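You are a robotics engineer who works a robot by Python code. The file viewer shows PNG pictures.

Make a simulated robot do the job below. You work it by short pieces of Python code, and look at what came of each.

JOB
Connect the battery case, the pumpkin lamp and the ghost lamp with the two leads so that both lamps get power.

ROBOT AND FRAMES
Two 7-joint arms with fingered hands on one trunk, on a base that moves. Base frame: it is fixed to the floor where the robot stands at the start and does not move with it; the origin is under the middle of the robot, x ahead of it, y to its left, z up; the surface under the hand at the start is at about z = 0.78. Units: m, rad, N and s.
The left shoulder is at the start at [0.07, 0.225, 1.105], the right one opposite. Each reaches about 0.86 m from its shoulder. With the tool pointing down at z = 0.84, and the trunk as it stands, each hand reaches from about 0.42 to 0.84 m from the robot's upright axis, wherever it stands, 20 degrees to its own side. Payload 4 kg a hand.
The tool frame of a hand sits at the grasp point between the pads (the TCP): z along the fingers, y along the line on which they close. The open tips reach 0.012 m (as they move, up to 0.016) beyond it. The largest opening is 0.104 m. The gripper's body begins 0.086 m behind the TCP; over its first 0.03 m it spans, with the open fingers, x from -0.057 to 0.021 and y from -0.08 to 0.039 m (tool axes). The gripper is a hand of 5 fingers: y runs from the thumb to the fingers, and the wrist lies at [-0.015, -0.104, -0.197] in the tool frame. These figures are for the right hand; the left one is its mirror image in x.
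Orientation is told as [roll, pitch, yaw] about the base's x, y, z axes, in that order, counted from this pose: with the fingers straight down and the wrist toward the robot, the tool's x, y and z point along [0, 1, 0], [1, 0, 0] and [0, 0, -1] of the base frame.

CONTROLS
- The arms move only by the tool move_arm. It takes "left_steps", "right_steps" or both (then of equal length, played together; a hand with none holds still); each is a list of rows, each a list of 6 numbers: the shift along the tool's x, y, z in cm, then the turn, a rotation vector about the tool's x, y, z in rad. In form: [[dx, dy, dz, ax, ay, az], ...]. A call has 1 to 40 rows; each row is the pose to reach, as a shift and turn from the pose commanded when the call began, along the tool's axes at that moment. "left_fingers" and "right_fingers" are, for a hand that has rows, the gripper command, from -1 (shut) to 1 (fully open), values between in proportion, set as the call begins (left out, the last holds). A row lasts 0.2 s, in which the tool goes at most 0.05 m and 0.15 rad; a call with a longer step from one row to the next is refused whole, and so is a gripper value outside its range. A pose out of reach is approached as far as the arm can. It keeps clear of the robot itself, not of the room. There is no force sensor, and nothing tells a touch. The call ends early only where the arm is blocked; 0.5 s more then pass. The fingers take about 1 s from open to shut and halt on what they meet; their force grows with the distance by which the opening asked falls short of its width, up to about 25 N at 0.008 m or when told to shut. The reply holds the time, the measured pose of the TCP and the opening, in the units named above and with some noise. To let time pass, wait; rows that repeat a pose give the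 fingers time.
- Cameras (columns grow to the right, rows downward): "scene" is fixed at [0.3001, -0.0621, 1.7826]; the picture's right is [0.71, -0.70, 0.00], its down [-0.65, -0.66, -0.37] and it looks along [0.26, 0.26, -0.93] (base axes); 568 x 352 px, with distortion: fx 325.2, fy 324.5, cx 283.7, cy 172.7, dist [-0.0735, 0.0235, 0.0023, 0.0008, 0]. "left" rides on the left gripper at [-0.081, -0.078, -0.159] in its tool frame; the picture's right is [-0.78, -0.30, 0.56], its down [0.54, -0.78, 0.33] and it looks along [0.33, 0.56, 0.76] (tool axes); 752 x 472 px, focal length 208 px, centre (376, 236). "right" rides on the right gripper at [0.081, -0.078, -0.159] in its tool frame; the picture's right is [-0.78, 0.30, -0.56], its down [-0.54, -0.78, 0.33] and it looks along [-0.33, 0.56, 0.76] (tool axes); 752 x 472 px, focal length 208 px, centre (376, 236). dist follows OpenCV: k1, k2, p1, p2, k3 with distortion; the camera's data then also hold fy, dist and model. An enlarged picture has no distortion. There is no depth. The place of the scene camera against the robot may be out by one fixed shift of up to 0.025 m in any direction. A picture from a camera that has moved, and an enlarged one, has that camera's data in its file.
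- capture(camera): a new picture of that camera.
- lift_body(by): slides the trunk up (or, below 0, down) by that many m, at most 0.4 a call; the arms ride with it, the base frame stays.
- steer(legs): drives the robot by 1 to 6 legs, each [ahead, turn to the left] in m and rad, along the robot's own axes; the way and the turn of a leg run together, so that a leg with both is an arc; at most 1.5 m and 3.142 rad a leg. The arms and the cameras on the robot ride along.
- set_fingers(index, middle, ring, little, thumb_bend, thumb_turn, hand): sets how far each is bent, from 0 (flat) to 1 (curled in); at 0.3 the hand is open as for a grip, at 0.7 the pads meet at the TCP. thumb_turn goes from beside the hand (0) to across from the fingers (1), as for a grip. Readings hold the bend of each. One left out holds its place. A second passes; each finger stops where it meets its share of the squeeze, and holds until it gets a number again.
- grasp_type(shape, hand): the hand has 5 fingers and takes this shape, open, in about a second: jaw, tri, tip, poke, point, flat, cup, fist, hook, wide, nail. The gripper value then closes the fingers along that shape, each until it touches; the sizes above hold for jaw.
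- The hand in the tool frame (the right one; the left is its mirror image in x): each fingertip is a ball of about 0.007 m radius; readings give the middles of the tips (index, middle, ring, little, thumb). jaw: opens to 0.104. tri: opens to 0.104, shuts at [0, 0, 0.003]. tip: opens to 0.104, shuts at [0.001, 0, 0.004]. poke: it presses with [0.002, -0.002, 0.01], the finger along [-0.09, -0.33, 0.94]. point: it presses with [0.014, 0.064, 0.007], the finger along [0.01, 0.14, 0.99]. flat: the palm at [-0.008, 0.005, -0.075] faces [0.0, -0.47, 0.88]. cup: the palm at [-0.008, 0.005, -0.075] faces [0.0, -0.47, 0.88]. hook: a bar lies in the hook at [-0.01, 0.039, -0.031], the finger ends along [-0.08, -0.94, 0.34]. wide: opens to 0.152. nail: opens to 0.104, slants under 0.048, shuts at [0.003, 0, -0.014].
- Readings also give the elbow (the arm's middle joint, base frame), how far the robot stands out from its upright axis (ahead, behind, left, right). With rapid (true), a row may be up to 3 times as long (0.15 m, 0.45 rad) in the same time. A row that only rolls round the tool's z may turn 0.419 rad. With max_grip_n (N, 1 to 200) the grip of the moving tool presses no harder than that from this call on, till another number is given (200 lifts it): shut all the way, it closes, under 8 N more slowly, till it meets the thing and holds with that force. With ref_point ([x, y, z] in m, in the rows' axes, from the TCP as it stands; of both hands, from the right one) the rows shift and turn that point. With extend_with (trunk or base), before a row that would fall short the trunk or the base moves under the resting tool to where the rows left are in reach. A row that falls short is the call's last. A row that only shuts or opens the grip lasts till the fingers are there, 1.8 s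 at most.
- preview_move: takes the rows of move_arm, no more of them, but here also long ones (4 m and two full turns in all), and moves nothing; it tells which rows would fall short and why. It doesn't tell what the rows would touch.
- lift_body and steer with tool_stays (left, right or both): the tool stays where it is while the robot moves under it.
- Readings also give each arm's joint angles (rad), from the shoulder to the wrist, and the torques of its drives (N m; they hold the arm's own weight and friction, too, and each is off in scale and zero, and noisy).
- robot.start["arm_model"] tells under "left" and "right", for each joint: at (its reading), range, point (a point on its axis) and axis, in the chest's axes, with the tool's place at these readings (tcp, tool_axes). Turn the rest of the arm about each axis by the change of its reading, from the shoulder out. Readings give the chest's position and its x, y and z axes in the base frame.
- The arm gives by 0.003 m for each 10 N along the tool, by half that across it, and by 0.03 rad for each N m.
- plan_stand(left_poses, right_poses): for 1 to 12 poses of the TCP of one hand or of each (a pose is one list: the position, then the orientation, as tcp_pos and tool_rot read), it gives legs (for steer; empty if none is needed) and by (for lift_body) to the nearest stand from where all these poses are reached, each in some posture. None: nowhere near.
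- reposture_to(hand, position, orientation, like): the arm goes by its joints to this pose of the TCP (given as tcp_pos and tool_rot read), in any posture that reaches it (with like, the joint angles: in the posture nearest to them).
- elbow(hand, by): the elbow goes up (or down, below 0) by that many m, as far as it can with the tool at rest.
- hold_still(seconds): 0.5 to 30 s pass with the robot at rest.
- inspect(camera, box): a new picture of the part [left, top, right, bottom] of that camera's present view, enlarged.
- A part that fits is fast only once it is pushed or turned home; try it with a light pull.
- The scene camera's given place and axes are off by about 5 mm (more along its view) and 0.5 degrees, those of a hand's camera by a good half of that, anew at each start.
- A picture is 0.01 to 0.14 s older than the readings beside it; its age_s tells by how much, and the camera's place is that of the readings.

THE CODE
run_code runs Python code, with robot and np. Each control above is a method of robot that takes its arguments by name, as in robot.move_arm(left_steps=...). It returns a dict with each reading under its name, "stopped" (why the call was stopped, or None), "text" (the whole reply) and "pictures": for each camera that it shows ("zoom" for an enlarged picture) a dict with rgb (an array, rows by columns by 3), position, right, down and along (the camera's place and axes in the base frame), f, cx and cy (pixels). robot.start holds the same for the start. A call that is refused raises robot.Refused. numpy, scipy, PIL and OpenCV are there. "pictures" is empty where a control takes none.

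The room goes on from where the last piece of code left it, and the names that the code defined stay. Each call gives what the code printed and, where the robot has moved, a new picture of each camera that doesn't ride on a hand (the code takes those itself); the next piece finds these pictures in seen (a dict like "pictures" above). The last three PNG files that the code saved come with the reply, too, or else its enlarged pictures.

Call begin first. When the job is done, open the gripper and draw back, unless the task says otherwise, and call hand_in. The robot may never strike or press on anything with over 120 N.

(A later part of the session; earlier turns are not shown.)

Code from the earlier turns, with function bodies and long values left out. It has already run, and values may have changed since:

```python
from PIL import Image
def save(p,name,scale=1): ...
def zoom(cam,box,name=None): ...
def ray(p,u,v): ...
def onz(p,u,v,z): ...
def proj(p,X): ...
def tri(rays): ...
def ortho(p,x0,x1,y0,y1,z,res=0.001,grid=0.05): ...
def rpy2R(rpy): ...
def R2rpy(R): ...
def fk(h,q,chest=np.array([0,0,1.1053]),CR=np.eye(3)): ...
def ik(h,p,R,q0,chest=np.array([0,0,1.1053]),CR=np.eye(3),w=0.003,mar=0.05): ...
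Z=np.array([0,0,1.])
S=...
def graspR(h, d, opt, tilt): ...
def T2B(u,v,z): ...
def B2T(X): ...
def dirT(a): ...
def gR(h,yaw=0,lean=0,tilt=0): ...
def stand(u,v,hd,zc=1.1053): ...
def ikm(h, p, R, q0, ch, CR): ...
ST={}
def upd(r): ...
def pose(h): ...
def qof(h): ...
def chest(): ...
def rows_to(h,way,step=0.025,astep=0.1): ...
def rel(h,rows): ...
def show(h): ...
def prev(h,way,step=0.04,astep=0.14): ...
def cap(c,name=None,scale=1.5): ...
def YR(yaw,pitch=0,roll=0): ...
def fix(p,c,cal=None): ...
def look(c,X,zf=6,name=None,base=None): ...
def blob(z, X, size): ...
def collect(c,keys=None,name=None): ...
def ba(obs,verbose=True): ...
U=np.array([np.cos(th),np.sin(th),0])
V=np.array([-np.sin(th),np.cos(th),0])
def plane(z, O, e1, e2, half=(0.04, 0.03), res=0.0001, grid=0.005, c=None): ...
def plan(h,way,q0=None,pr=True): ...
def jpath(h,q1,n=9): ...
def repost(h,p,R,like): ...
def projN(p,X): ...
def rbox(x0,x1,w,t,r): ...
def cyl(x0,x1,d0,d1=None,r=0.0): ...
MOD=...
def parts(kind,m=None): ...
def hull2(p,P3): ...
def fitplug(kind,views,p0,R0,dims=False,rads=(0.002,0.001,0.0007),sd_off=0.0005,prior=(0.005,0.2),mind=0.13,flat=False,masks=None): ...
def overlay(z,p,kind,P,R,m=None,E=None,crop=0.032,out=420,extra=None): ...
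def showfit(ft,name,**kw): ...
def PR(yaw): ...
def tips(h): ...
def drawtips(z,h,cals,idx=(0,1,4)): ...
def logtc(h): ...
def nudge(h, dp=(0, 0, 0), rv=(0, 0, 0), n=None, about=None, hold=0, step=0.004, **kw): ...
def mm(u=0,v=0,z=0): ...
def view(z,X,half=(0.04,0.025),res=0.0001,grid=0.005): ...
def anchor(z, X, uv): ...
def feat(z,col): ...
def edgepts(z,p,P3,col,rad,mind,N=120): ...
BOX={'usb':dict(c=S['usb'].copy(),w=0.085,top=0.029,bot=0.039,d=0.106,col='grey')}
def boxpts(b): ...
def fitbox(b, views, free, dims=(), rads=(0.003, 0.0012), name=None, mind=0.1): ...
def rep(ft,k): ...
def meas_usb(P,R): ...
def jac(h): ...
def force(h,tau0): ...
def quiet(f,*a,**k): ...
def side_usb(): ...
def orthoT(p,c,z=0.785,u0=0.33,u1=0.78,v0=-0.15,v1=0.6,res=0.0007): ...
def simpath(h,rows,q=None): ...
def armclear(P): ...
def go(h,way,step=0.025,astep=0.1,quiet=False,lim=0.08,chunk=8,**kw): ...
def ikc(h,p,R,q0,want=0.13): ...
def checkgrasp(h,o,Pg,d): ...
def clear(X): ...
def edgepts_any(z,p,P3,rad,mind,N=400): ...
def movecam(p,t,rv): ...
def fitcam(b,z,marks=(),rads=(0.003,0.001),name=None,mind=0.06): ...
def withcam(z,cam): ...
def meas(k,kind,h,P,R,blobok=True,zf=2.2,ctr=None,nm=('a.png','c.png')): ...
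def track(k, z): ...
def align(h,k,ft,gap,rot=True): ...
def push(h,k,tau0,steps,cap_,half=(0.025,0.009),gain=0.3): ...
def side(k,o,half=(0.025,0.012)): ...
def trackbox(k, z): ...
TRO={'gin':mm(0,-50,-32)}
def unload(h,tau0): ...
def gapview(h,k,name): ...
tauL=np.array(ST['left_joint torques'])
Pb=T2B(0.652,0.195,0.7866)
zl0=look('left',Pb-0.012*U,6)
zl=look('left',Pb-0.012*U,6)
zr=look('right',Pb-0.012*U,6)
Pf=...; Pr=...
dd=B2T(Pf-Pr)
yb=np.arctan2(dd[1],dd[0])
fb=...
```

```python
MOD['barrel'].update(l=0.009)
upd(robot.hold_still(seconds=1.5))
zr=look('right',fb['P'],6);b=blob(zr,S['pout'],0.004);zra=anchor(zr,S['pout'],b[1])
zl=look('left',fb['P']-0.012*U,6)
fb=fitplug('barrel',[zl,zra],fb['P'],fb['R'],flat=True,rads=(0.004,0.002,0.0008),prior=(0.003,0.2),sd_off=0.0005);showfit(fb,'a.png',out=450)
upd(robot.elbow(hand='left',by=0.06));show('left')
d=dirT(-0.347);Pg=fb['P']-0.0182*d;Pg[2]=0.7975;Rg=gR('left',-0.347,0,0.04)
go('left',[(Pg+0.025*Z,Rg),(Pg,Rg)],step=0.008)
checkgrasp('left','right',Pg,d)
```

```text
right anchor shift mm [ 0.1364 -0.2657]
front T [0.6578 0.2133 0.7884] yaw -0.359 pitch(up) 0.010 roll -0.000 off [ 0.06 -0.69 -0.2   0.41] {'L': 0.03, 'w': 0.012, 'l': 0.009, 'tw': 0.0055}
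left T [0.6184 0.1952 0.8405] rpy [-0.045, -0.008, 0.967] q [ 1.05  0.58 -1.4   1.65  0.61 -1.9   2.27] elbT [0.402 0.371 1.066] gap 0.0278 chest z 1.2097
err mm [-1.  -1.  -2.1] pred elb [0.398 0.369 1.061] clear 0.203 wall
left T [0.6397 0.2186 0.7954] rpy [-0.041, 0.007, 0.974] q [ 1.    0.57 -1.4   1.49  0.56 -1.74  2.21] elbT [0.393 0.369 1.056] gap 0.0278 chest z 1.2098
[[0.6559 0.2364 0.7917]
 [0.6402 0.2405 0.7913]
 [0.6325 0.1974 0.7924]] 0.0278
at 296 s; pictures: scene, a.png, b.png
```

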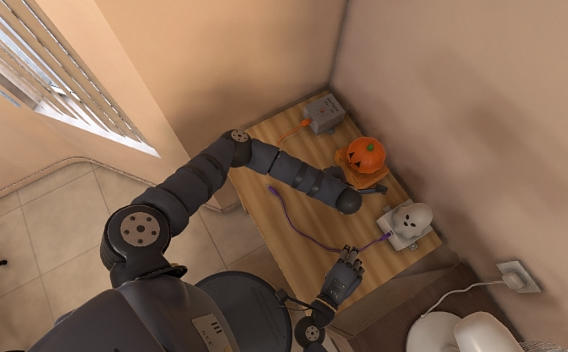

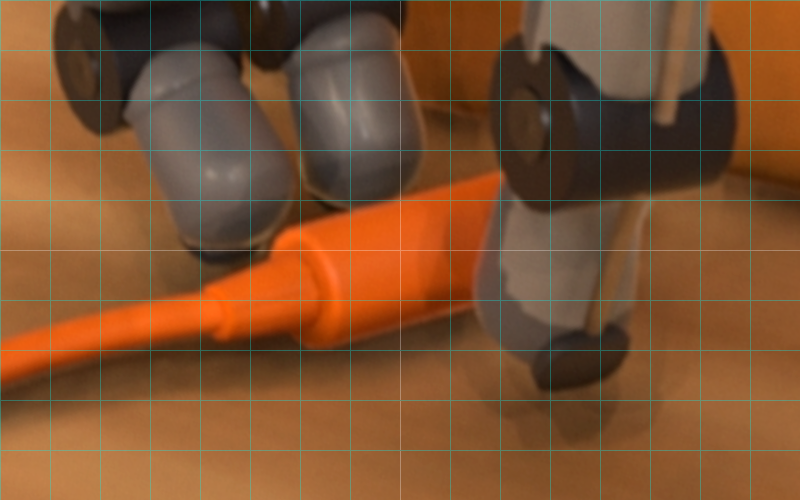

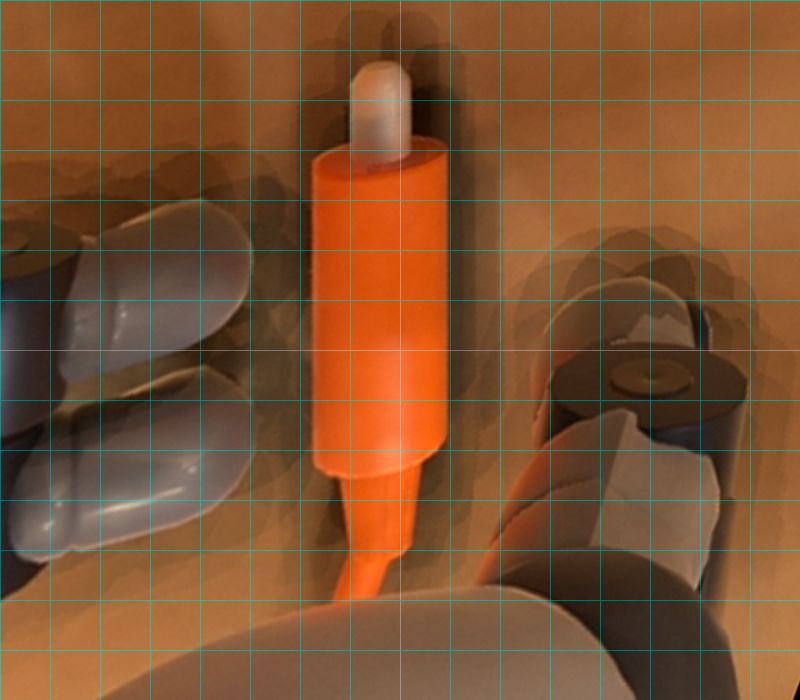

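```python
tauL=np.array(ST['left_joint torques'])
nudge('left',0.005*np.cross(Z,d)-0.0017*d,step=0.002)
nudge('left',mm(0,0,-3.6),step=0.002,hold=1);print(force('left',tauL),B2T(pose('left')[0]))
z=look('right',Pg,6);i0=view(z,Pg-0.008*Z,(0.04,0.018))
nudge('left',n=3,left_fingers=-1,max_grip_n=5)
print(ST['left_finger_gap'],ST['left_fingertips'])
z=look('right',Pg,6);i1=view(z,Pg-0.008*Z,(0.04,0.018))
nudge('left',n=2,left_fingers=-1,max_grip_n=18)
nudge('left',mm(-6,0,30),step=0.006)
print(ST['left_finger_gap'],ST['left_fingertips'])
p=pose('left')[0];z=look('right',p,6);i2=view(z,p-0.004*Z,(0.04,0.018))
Image.fromarray(np.concatenate([i0,i1,i2],0)).save('a.png');look('left',p,5,'b.png')
```

```text
[-0.2 -0.1 -0. ] [0.6397 0.2236 0.7934]
0.006 [[-0.0095, 0.0108, 0.0039], [0.0094, 0.0106, 0.0038], [0.025, -0.0066, -0.0614], [0.0356, -0.0074, -0.0667], [-0.0002, -0.0126, 0.0028]]
0.0049 [[-0.0089, 0.01, 0.0048], [0.0081, 0.0116, 0.0041], [0.0257, -0.0058, -0.0604], [0.0357, -0.0071, -0.066], [0.0, -0.0118, 0.0024]]
at 302 s; pictures: scene, a.png, b.png
```

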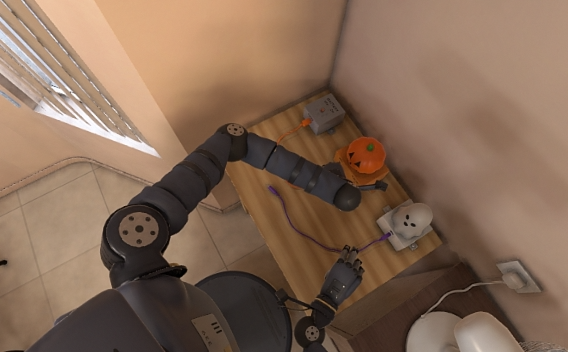

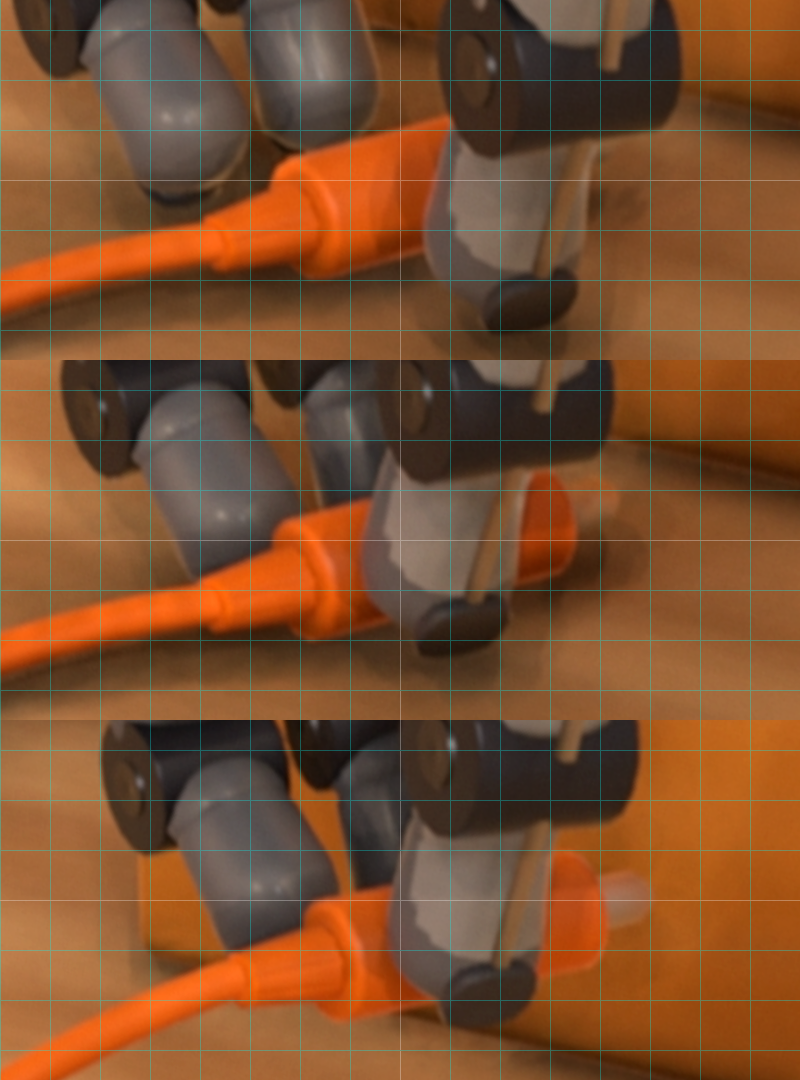

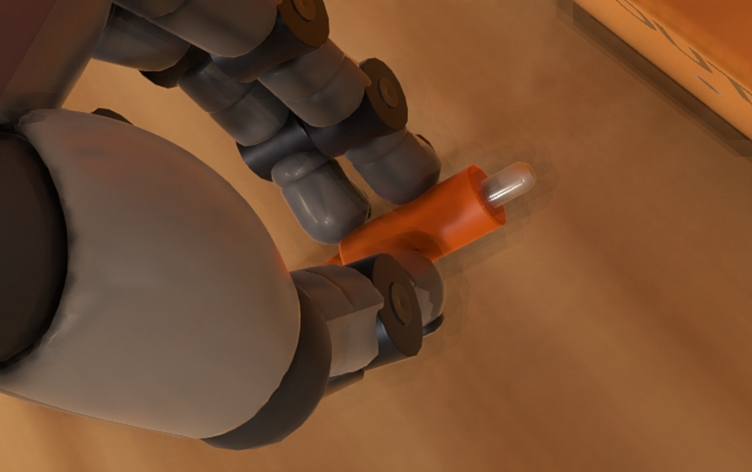

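```python
Rg=gR('left',0,0.55,0.04)
go('left',[(T2B(0.625,0.255,0.828),gR('left',-0.1,0.3,0.04)),(T2B(0.645,0.274,0.825),Rg)],step=0.012,astep=0.05)
go('right',[(T2B(0.58,0.08,0.89),YR(0.7,-0.9)),(T2B(0.615,0.115,0.88),YR(0.85,-0.9))])
zr=look('right',S['pin'],6);b=blob(zr,S['pin'],0.006);zra=anchor(zr,S['pin'],b[1])
Image.fromarray(plane(zra,(S['pin']+S['pout'])/2,-V,Z,(0.075,0.045),0.00016)).save('a.png')
cap('left','left.png');cap('right','right.png')
```

```text
err mm [-0.8  0.4  0.4] pred elb [0.351 0.436 1.073] clear 0.142 wall
left T [0.6442 0.2744 0.8254] rpy [-0.037, 0.547, 1.324] q [ 0.92  0.82 -1.06  1.44  1.04 -1.54  2.17] elbT [0.349 0.437 1.072] gap 0.0049 chest z 1.2116
!! not moved: predicted clearance (np.float64(0.07076183392139285), 'cab') elbow [array([ 0.28, -0.38,  0.96]), array([ 0.31, -0.36,  0.97]), array([ 0.33, -0.32,  0.97])]
right anchor shift mm [ 0.3761 -0.0261]
at 305 s; pictures: scene, a.png, left.png, right.png
```

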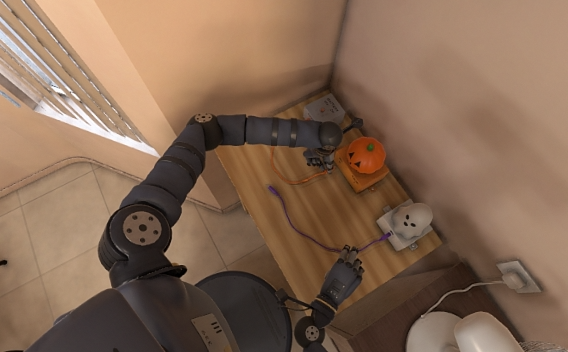

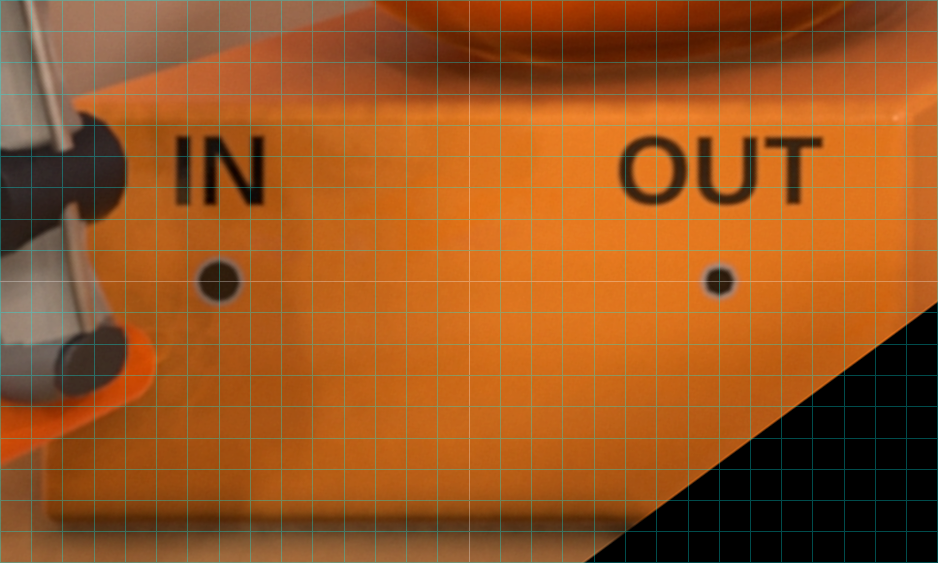

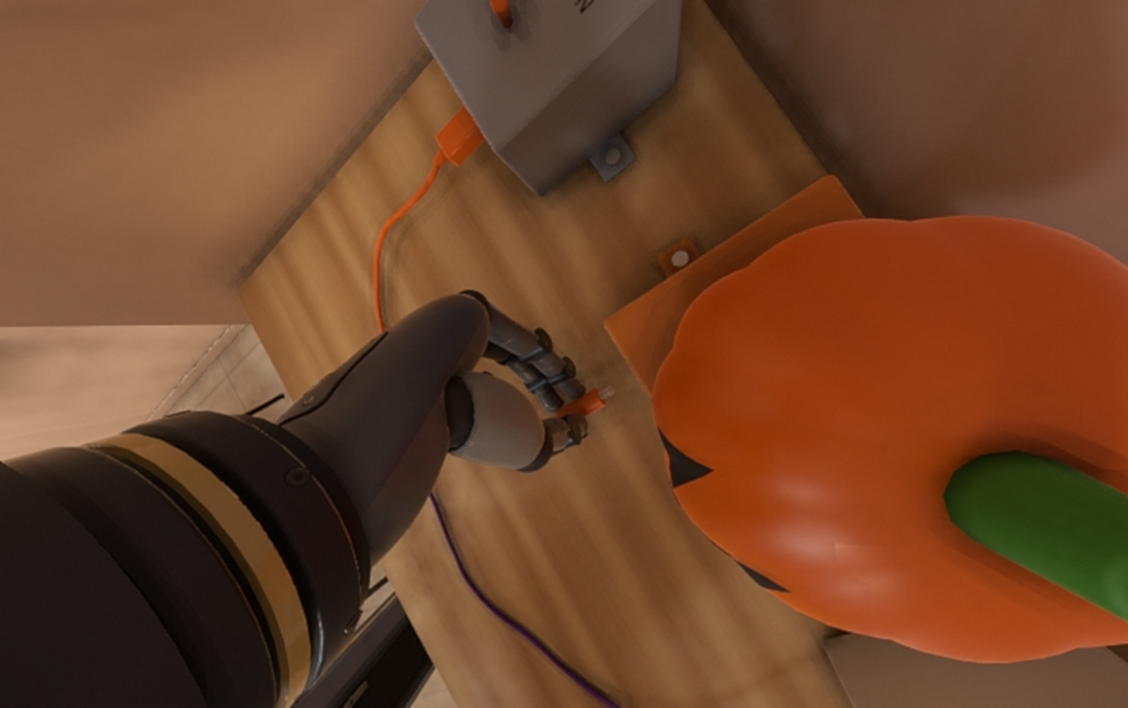

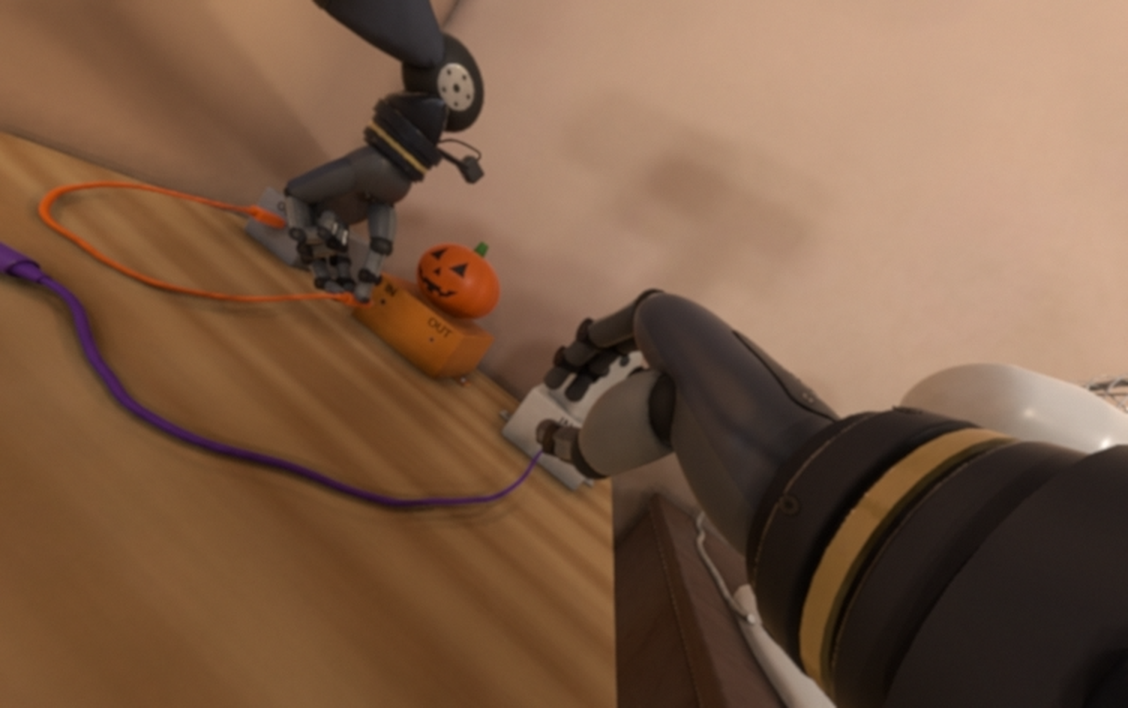

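```python
go('right',[(T2B(0.58,0.08,0.91),YR(0.7,-0.85)),(T2B(0.62,0.125,0.895),YR(0.9,-0.85))])
print(B2T(fix(cap('right'),'right')['position']))
Cp=(S['pin']+S['pout'])/2
BOX['pin']=dict(c=Cp,w=0.1375,top=0.028,bot=0.0393,d=0.109,col='amber');BOX['pout']=BOX['pin']
TRO['pin']=mm(0,-80,15)
p=pose('left')[0]
try: ft=meas('pin','barrel','left',p+0.0185*U-0.005*Z-0.002*V,PR(0),zf=2.5,ctr=S['pin']+0.01*U+0.02*V)
except Exception as e: print(e)
```

```text
err mm [-2.   0.4  0.7] pred elb [ 0.348 -0.324  0.989] clear 0.095 cab
right T [0.618  0.1254 0.8957] rpy [0.0, -0.851, 0.646] q [ 0.78  0.32 -1.35  1.54 -0.77 -0.22  1.62] elbT [ 0.345 -0.324  0.986] gap 0.0194 chest z 1.2108
[0.4475 0.0387 0.9439]
right anchor shift mm [ 1.1679 -0.9766]
left cam shift mm [-0.3 -1.8  0. ] turn [-0.0026  0.0005 -0.0015] 122
front T [0.6634 0.2709 0.8169] yaw 0.002 pitch(up) 0.002 roll 0.000 off [-0.03 -0.01  0.02  0.02] {'L': 0.03, 'w': 0.012, 'l': 0.009, 'tw': 0.0055}
tip - socket mm [-20.27  -3.13  -4.03]
at 307 s; pictures: scene, a.png, c.png
```

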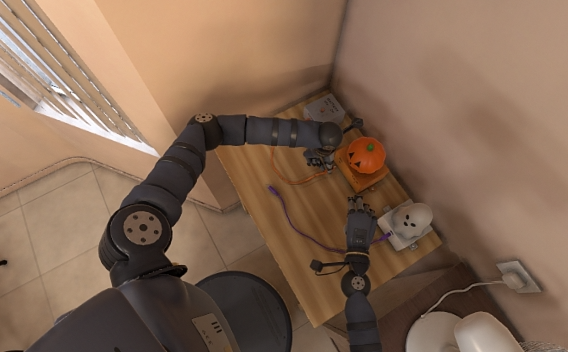

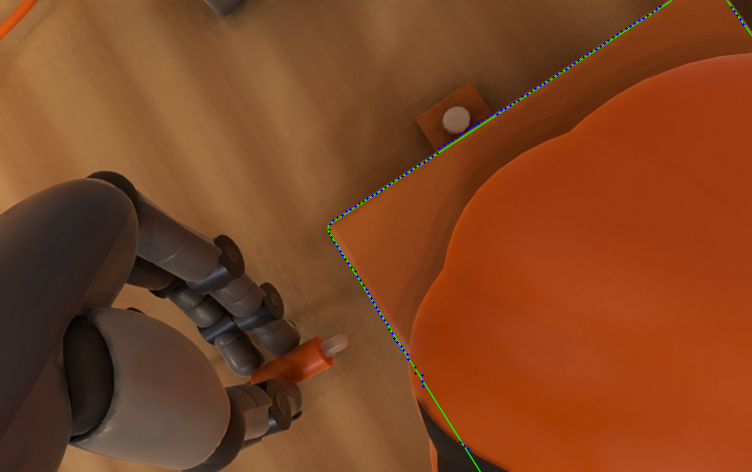

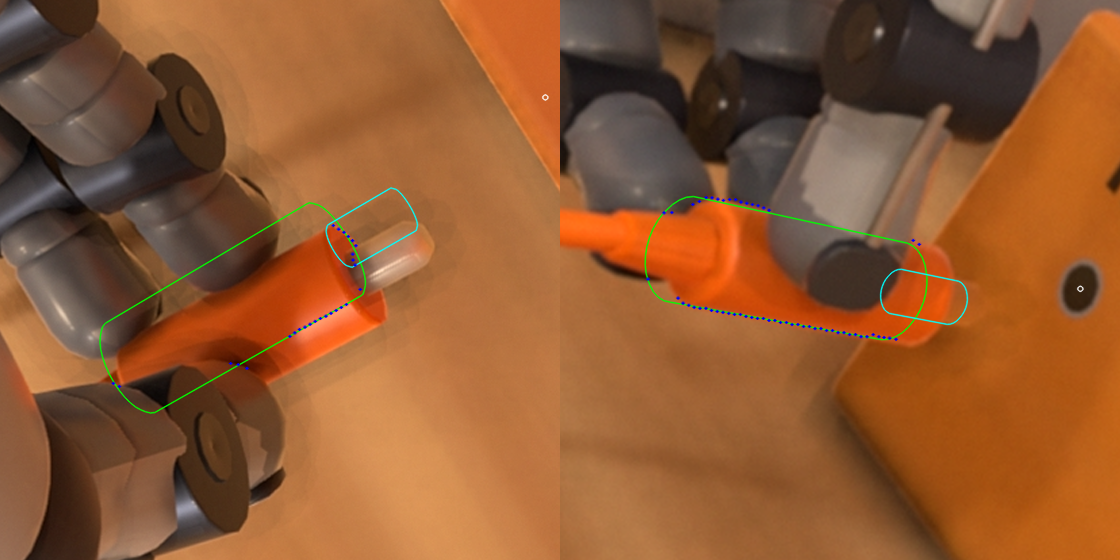

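```python
ft=meas('pin','barrel','left',ft['P']+mm(0.3,-4.3,0),PR(0),zf=2.5,ctr=S['pin']+0.01*U+0.02*V)
```

```text
right anchor shift mm [ 1.1655 -0.9733]
left cam shift mm [-0.3 -1.8  0. ] turn [-0.0026  0.0005 -0.0015] 120
front T [0.6642 0.2675 0.8188] yaw -0.019 pitch(up) 0.018 roll 0.000 off [ 0.12  0.02 -0.08 -0.08] {'L': 0.03, 'w': 0.012, 'l': 0.009, 'tw': 0.0055}
tip - socket mm [-19.48  -6.75  -1.93]
at 307 s; pictures: a.png, c.png
```

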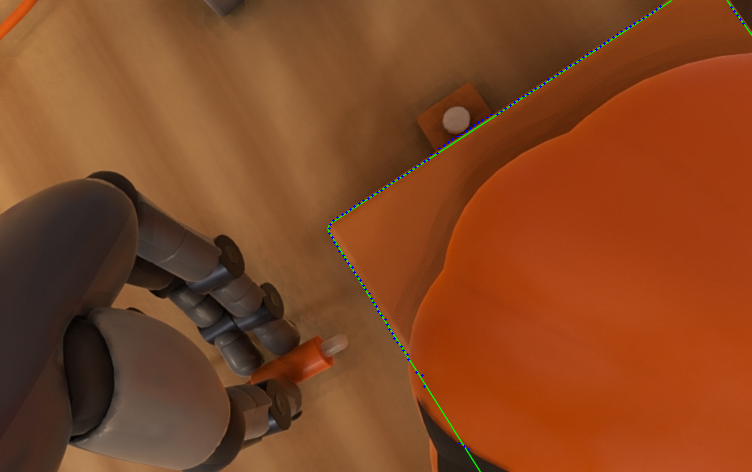

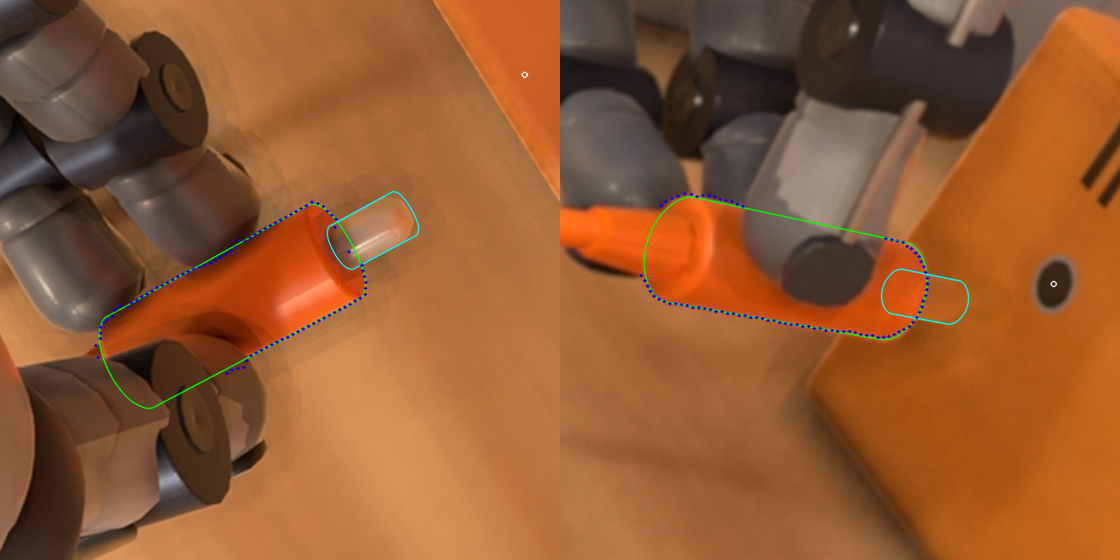

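```python
def track(k,z): return trackbox(k,z)
TRO['pin']=mm(0,-62,17)
P=align('left','pin',ft,0.004)
ft=meas('pin','barrel','left',P,PR(0),blobok=False,zf=2.5,ctr=S['pin']+0.01*U+0.02*V)
Image.fromarray(view(ft['views'][1],S['pin']-0.008*U,(0.025,0.016),0.00006)).save('b.png')
tauL=np.array(ST['left_joint torques']);show('left')
```

```text
match 0.99 right anchor shift mm [ 0.7402 -0.8644]
left cam shift mm [-0.1 -2.4  0.6] turn [-0.0034 -0.     -0.0012] 140
front T [0.6797 0.272  0.8212] yaw -0.004 pitch(up) -0.009 roll -0.000 off [ 0.01 -0.01  0.01 -0.  ] {'L': 0.03, 'w': 0.012, 'l': 0.009, 'tw': 0.0055}
tip - socket mm [-3.94 -2.06  0.2 ]
left T [0.6592 0.2796 0.8275] rpy [-0.015, 0.547, 1.354] q [ 0.95  0.77 -1.06  1.34  1.05 -1.56  2.12] elbT [0.36  0.426 1.075] gap 0.0042 chest z 1.2108
at 309 s; pictures: scene, a.png, c.png, b.png
```

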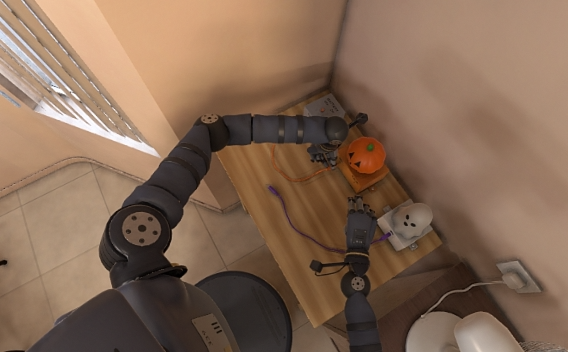

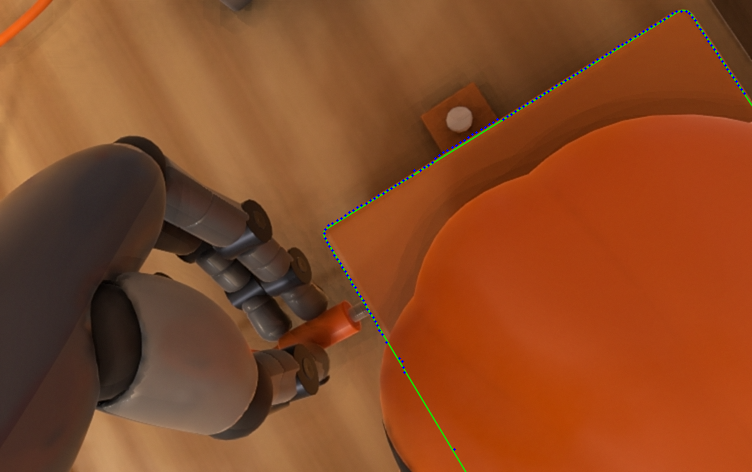

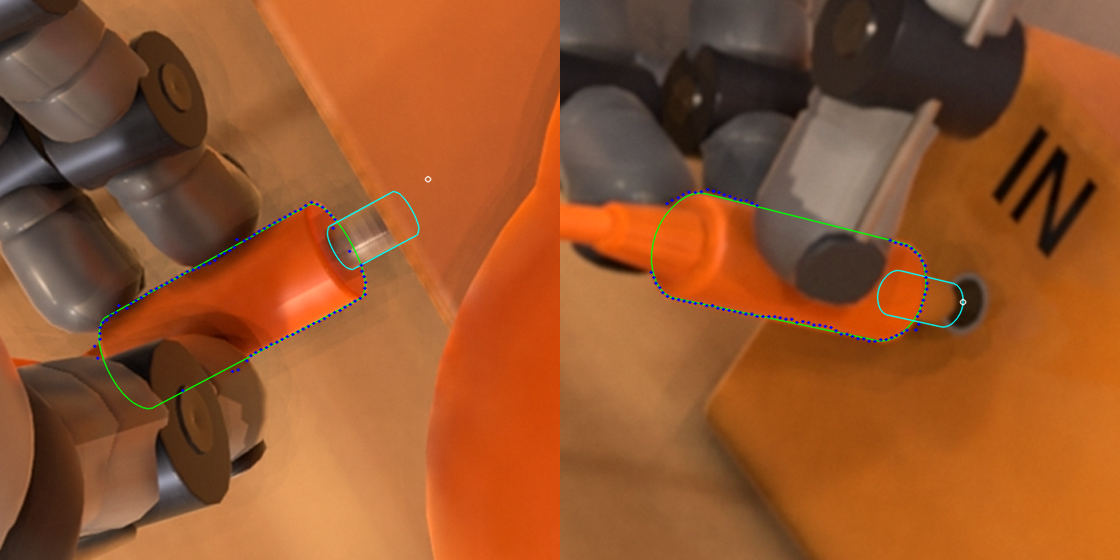

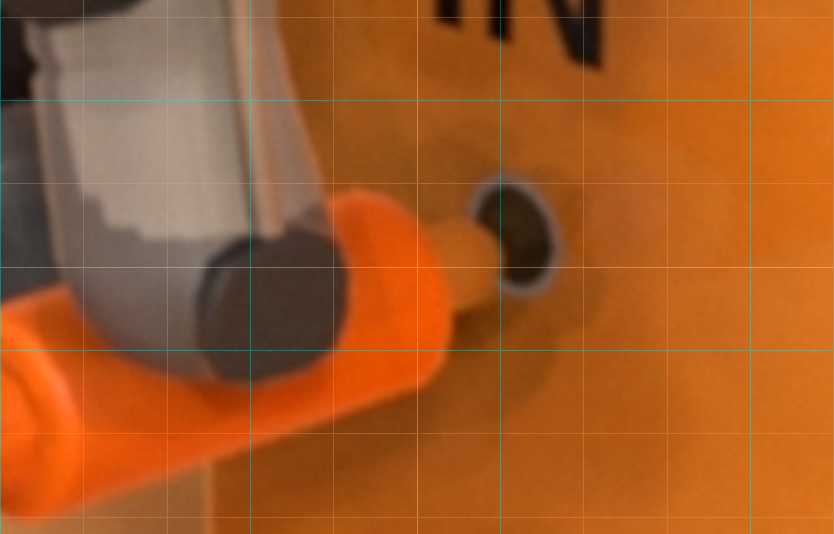

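```python
P=align('left','pin',ft,0.0015,rot=False)
ft=meas('pin','barrel','left',P,PR(0),blobok=False,zf=2.5,ctr=S['pin']+0.01*U+0.02*V)
Image.fromarray(view(ft['views'][1],S['pin']-0.008*U,(0.025,0.016),0.00006)).save('b.png');print(force('left',tauL))
```

```text
match 0.99 right anchor shift mm [ 0.845  -0.6671]
left cam shift mm [ 0.3 -2.7  0.3] turn [-0.0038 -0.0005 -0.0013] 141
front T [0.6825 0.2743 0.8207] yaw -0.005 pitch(up) -0.005 roll -0.000 off [ 0.03 -0.01 -0.01 -0.02] {'L': 0.03, 'w': 0.012, 'l': 0.009, 'tw': 0.0055}
tip - socket mm [-1.14  0.19 -0.26]
[-0.4 -0.  -0.1]
at 310 s; pictures: scene, a.png, c.png, b.png
```

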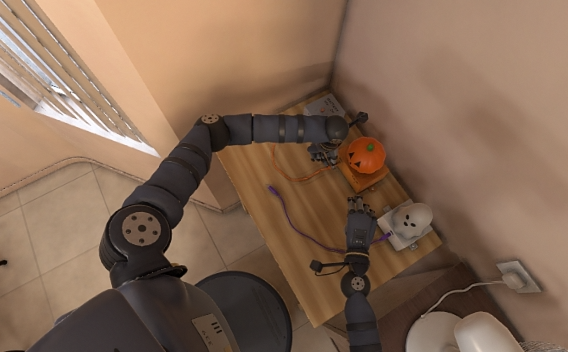

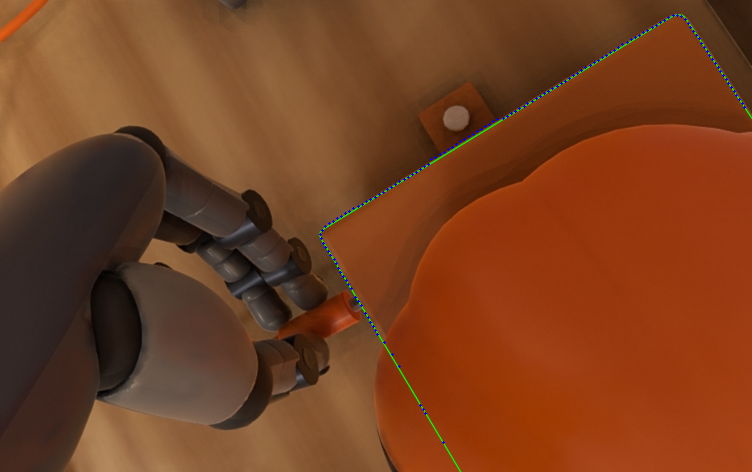

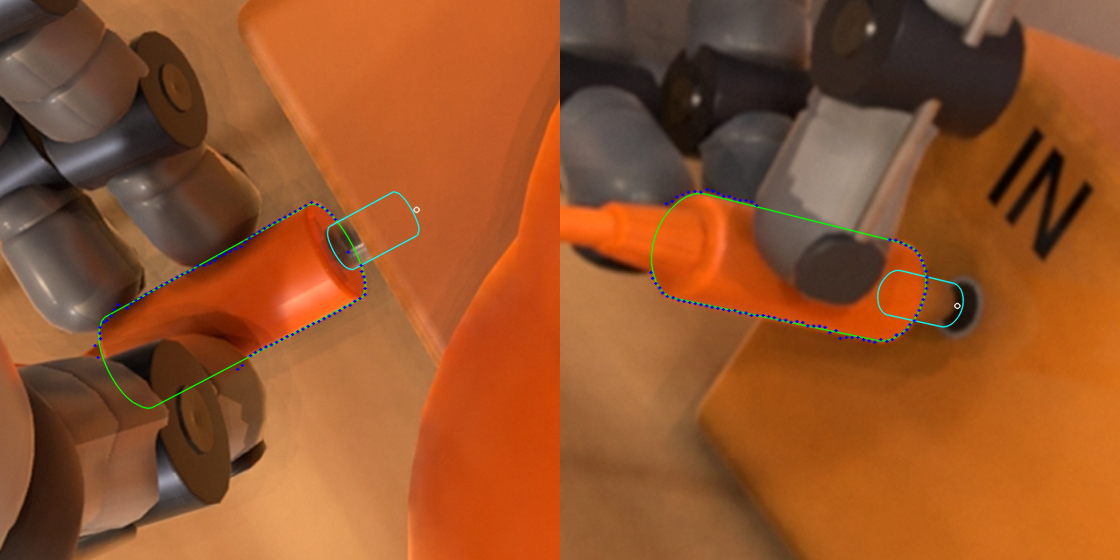

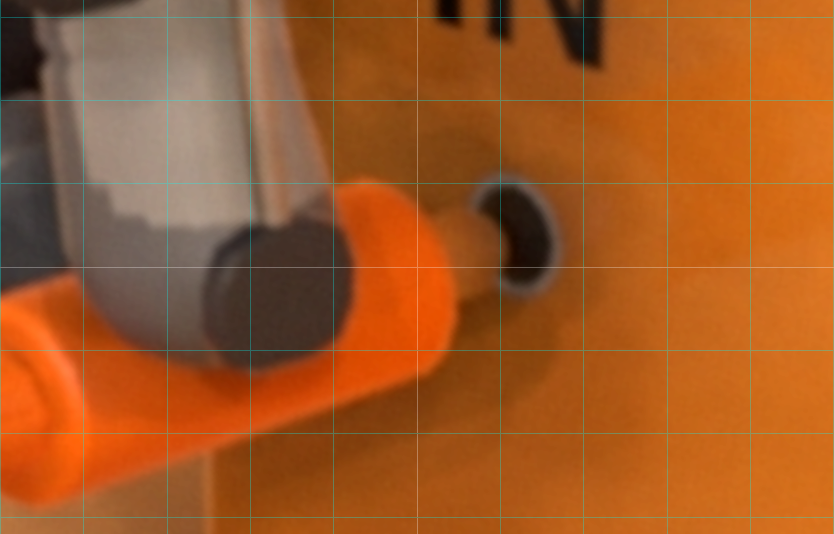

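```python
nudge('left',mm(1.5,0,0.2),step=0.001)
push('left','pin',tauL,[2,2.5,2.5,2.5],11,half=(0.025,0.010),gain=0)
ft=meas('pin','barrel','left',S['pin']-0.004*U,PR(0),blobok=False,zf=2.5,ctr=S['pin']+0.01*U+0.02*V)
```

```text
[-0.5 -0.2  0.4] [0.6668 0.2823 0.8264] 0.0
[-0.5 -0.1  0.4] [0.6677 0.2831 0.8269] 0.0
[-0.5 -0.   0.4] [0.6705 0.2826 0.8272] 0.0
[-0.4 -0.2  0.2] [0.6714 0.2822 0.8264] 0.0
match 0.99 right anchor shift mm [ 0.7627 -0.7239]
left cam shift mm [-0.2 -2.7  0.3] turn [-0.0036  0.0003  0.0002] 153
front T [0.6871 0.2768 0.8202] yaw -0.007 pitch(up) 0.005 roll 0.000 off [-0. -0. -0. -0.] {'L': 0.03, 'w': 0.012, 'l': 0.009, 'tw': 0.0055}
tip - socket mm [ 3.45  2.7  -0.68]
at 316 s; pictures: scene, b.png, a.png, c.png
```

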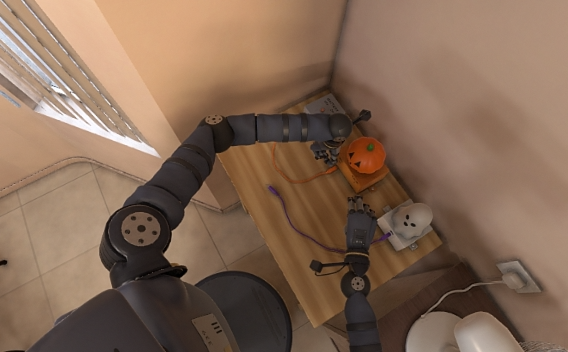

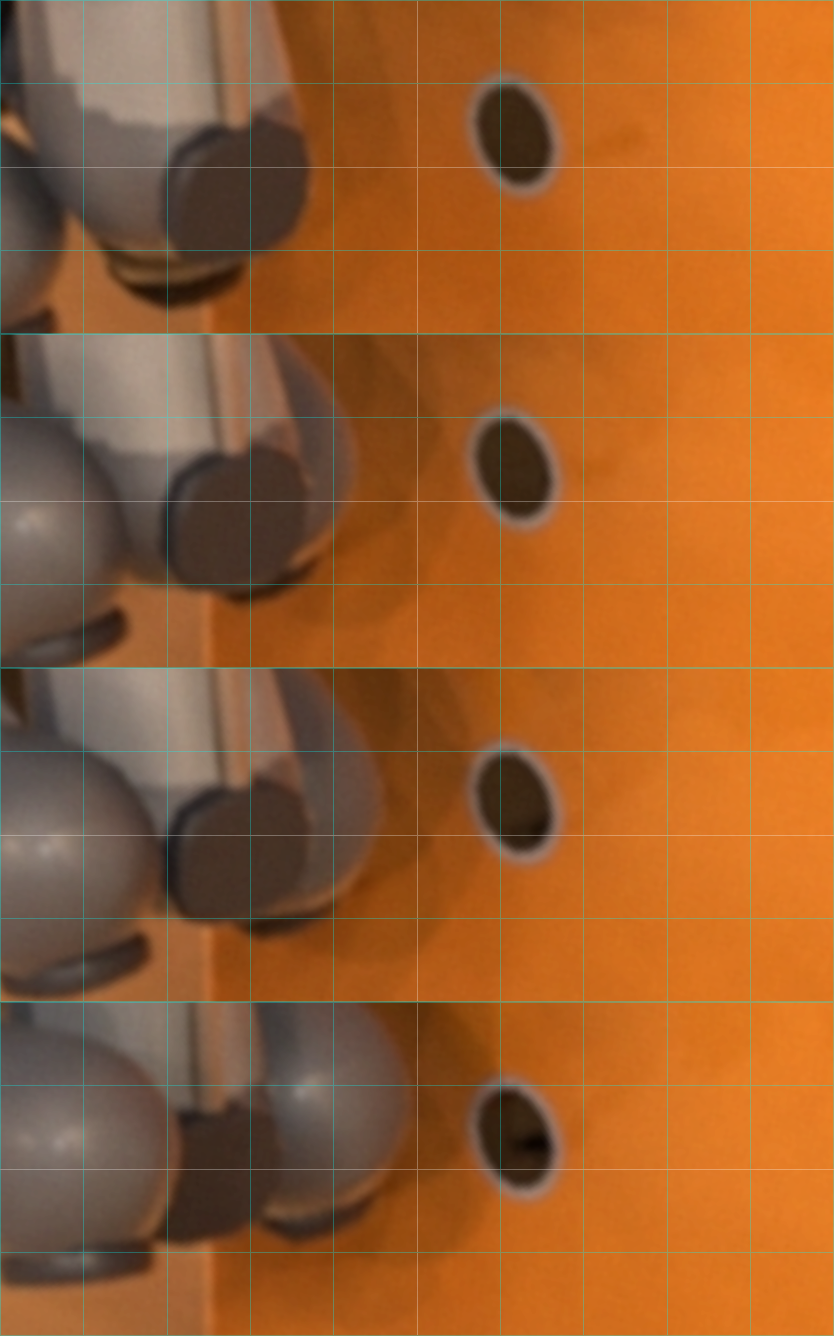

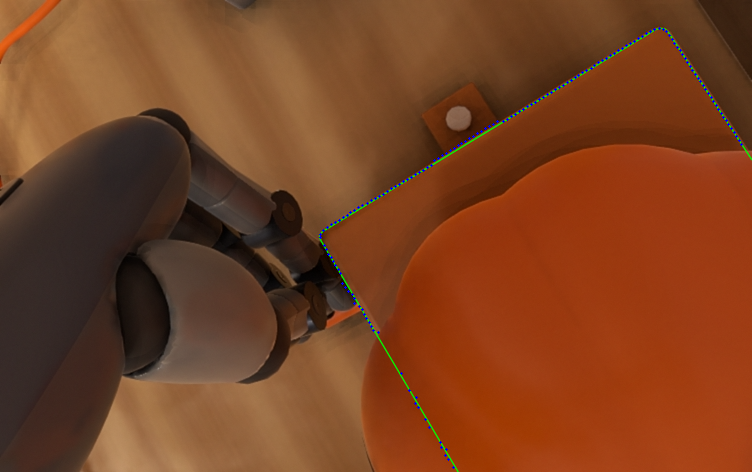

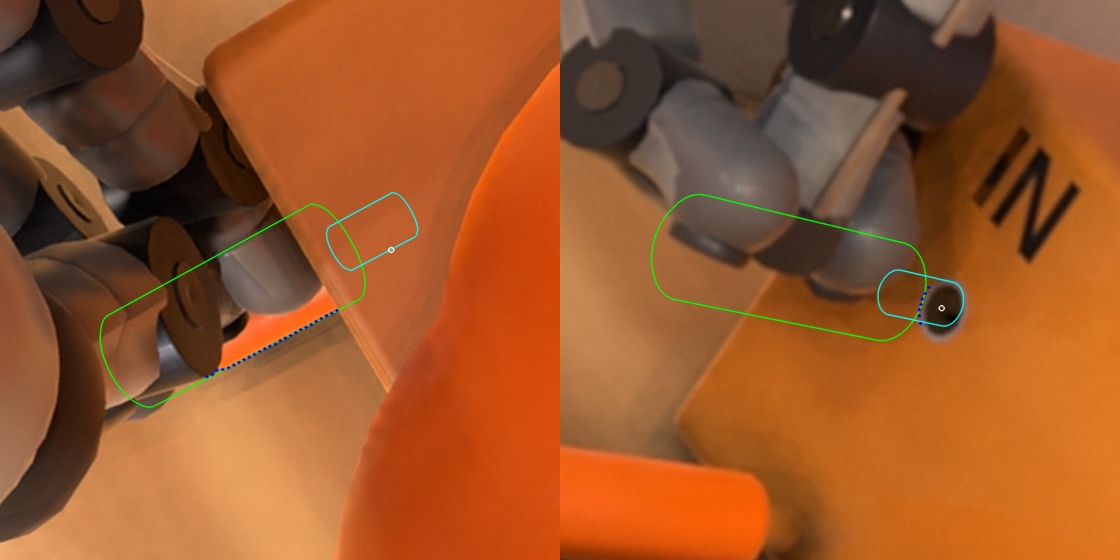

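```python
nudge('left',mm(-15,0,5),step=0.005)
nudge('left',n=3,left_fingers=-0.45)
go('left',[(T2B(0.62,0.28,0.87),gR('left',0,0.15,0.04))],step=0.012,astep=0.06)
upd(robot.hold_still(seconds=2))
Image.fromarray(orthoT(cap('left','left.png'),'left')).save('b.png')
zr=look('right',T2B(0.65,0.27,0.787),4,'a.png')
```

```text
err mm [-0.3  1.3  1.9] pred elb [0.374 0.422 1.089] clear 0.149 wall
left T [0.6197 0.2813 0.8719] rpy [-0.05, 0.15, 1.318] q [ 1.05  0.77 -1.22  1.62  0.83 -1.9   2.37] elbT [0.371 0.426 1.09 ] gap 0.0275 chest z 1.2096
at 322 s; pictures: scene, left.png, b.png, a.png
```

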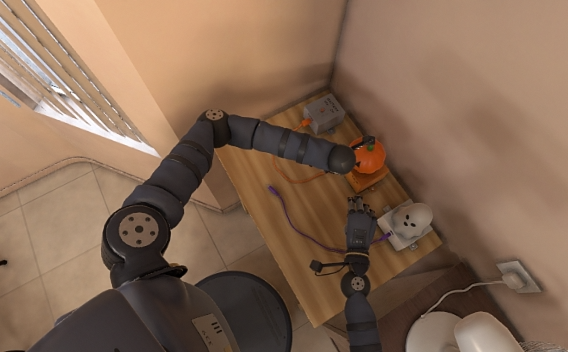

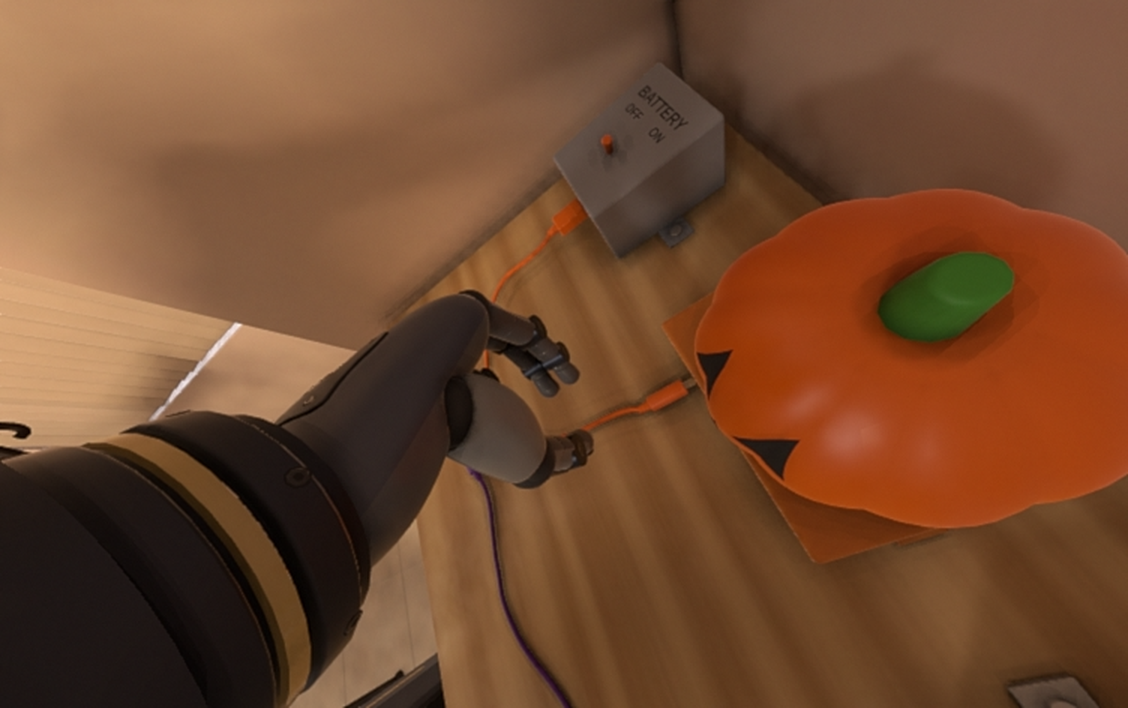

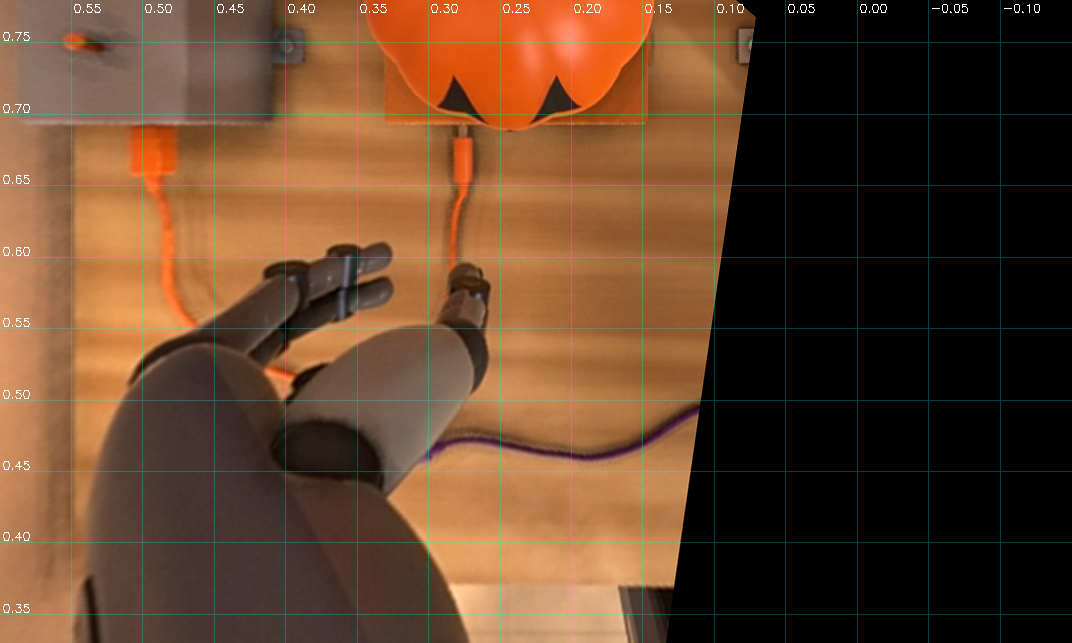

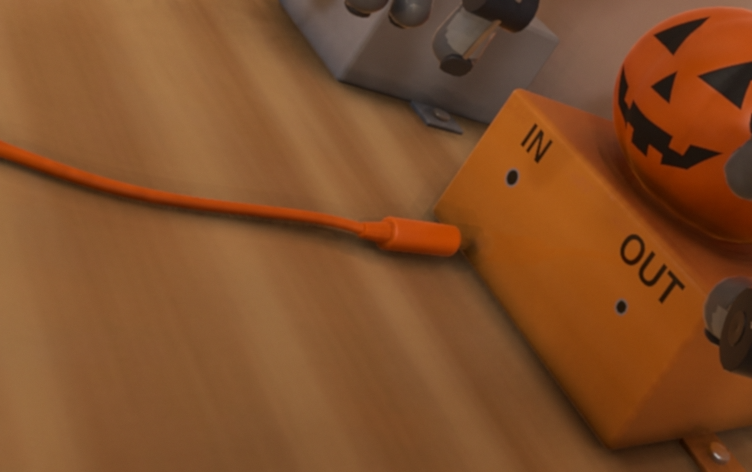

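```python
def seedfit(kind,h,P,yaw):
    o='left' if h=='right' else 'right';zs=[z for z in(look(h,P-0.012*dirT(yaw),6),look(o,P-0.012*dirT(yaw),6)) if z is not None]
    f=fitplug(kind,zs,P,PR(yaw),flat=True,rads=(0.005,0.003,0.002,0.0008),prior=(0.003,0.2),sd_off=0.001);showfit(f,'c.png',out=450)
    dd=B2T(f['R'][:,0]);return f,np.arctan2(dd[1],dd[0])
fb,yb=seedfit('barrel','left',T2B(0.683,0.275,0.787),0.0)
go('right',[(T2B(0.58,0.08,0.905),YR(0.7,-0.85)),(T2B(0.54,0.03,0.89),YR(0.5,-0.85))])
upd(robot.grasp_type(shape='tip',hand='left'))
nudge('left',n=3,left_fingers=-0.45)
d=dirT(yb);Pg=fb['P']-0.02*d;Pg[2]=0.7975;Rg=gR('left',yb,0,0.3)
go('left',[(Pg+0.04*Z-0.01*U,Rg),(Pg+0.012*Z,Rg)],step=0.012,astep=0.06)
cap('right','right.png');checkgrasp('left','right',Pg,d)
```

```text
front T [0.6828 0.2726 0.7896] yaw 0.002 pitch(up) 0.006 roll -0.001 off [-0.11 -2.17  0.35  0.86] {'L': 0.03, 'w': 0.012, 'l': 0.009, 'tw': 0.0055}
err mm [ 2.9 -2.1 -0.6] pred elb [ 0.275 -0.387  0.961] clear 0.096 cab
right T [0.5429 0.0279 0.8894] rpy [-0.003, -0.85, 0.25] q [ 0.55  0.53 -1.4   1.98 -0.86 -0.83  1.52] elbT [ 0.277 -0.386  0.965] gap 0.0194 chest z 1.2111
err mm [-1.1 -0.3 -1.8] pred elb [0.384 0.39  1.06 ] clear 0.157 wall
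left T [0.6617 0.2722 0.8077] rpy [-0.294, 0.0, 1.313] q [ 0.96  0.64 -1.33  1.49  0.49 -1.74  2.55] elbT [0.381 0.389 1.056] gap 0.0291 chest z 1.2111
[[0.6637 0.2936 0.8038]
 [0.64   0.2682 0.8502]
 [0.6616 0.2507 0.8039]] 0.0291
at 330 s; pictures: scene, right.png, a.png, b.png
```

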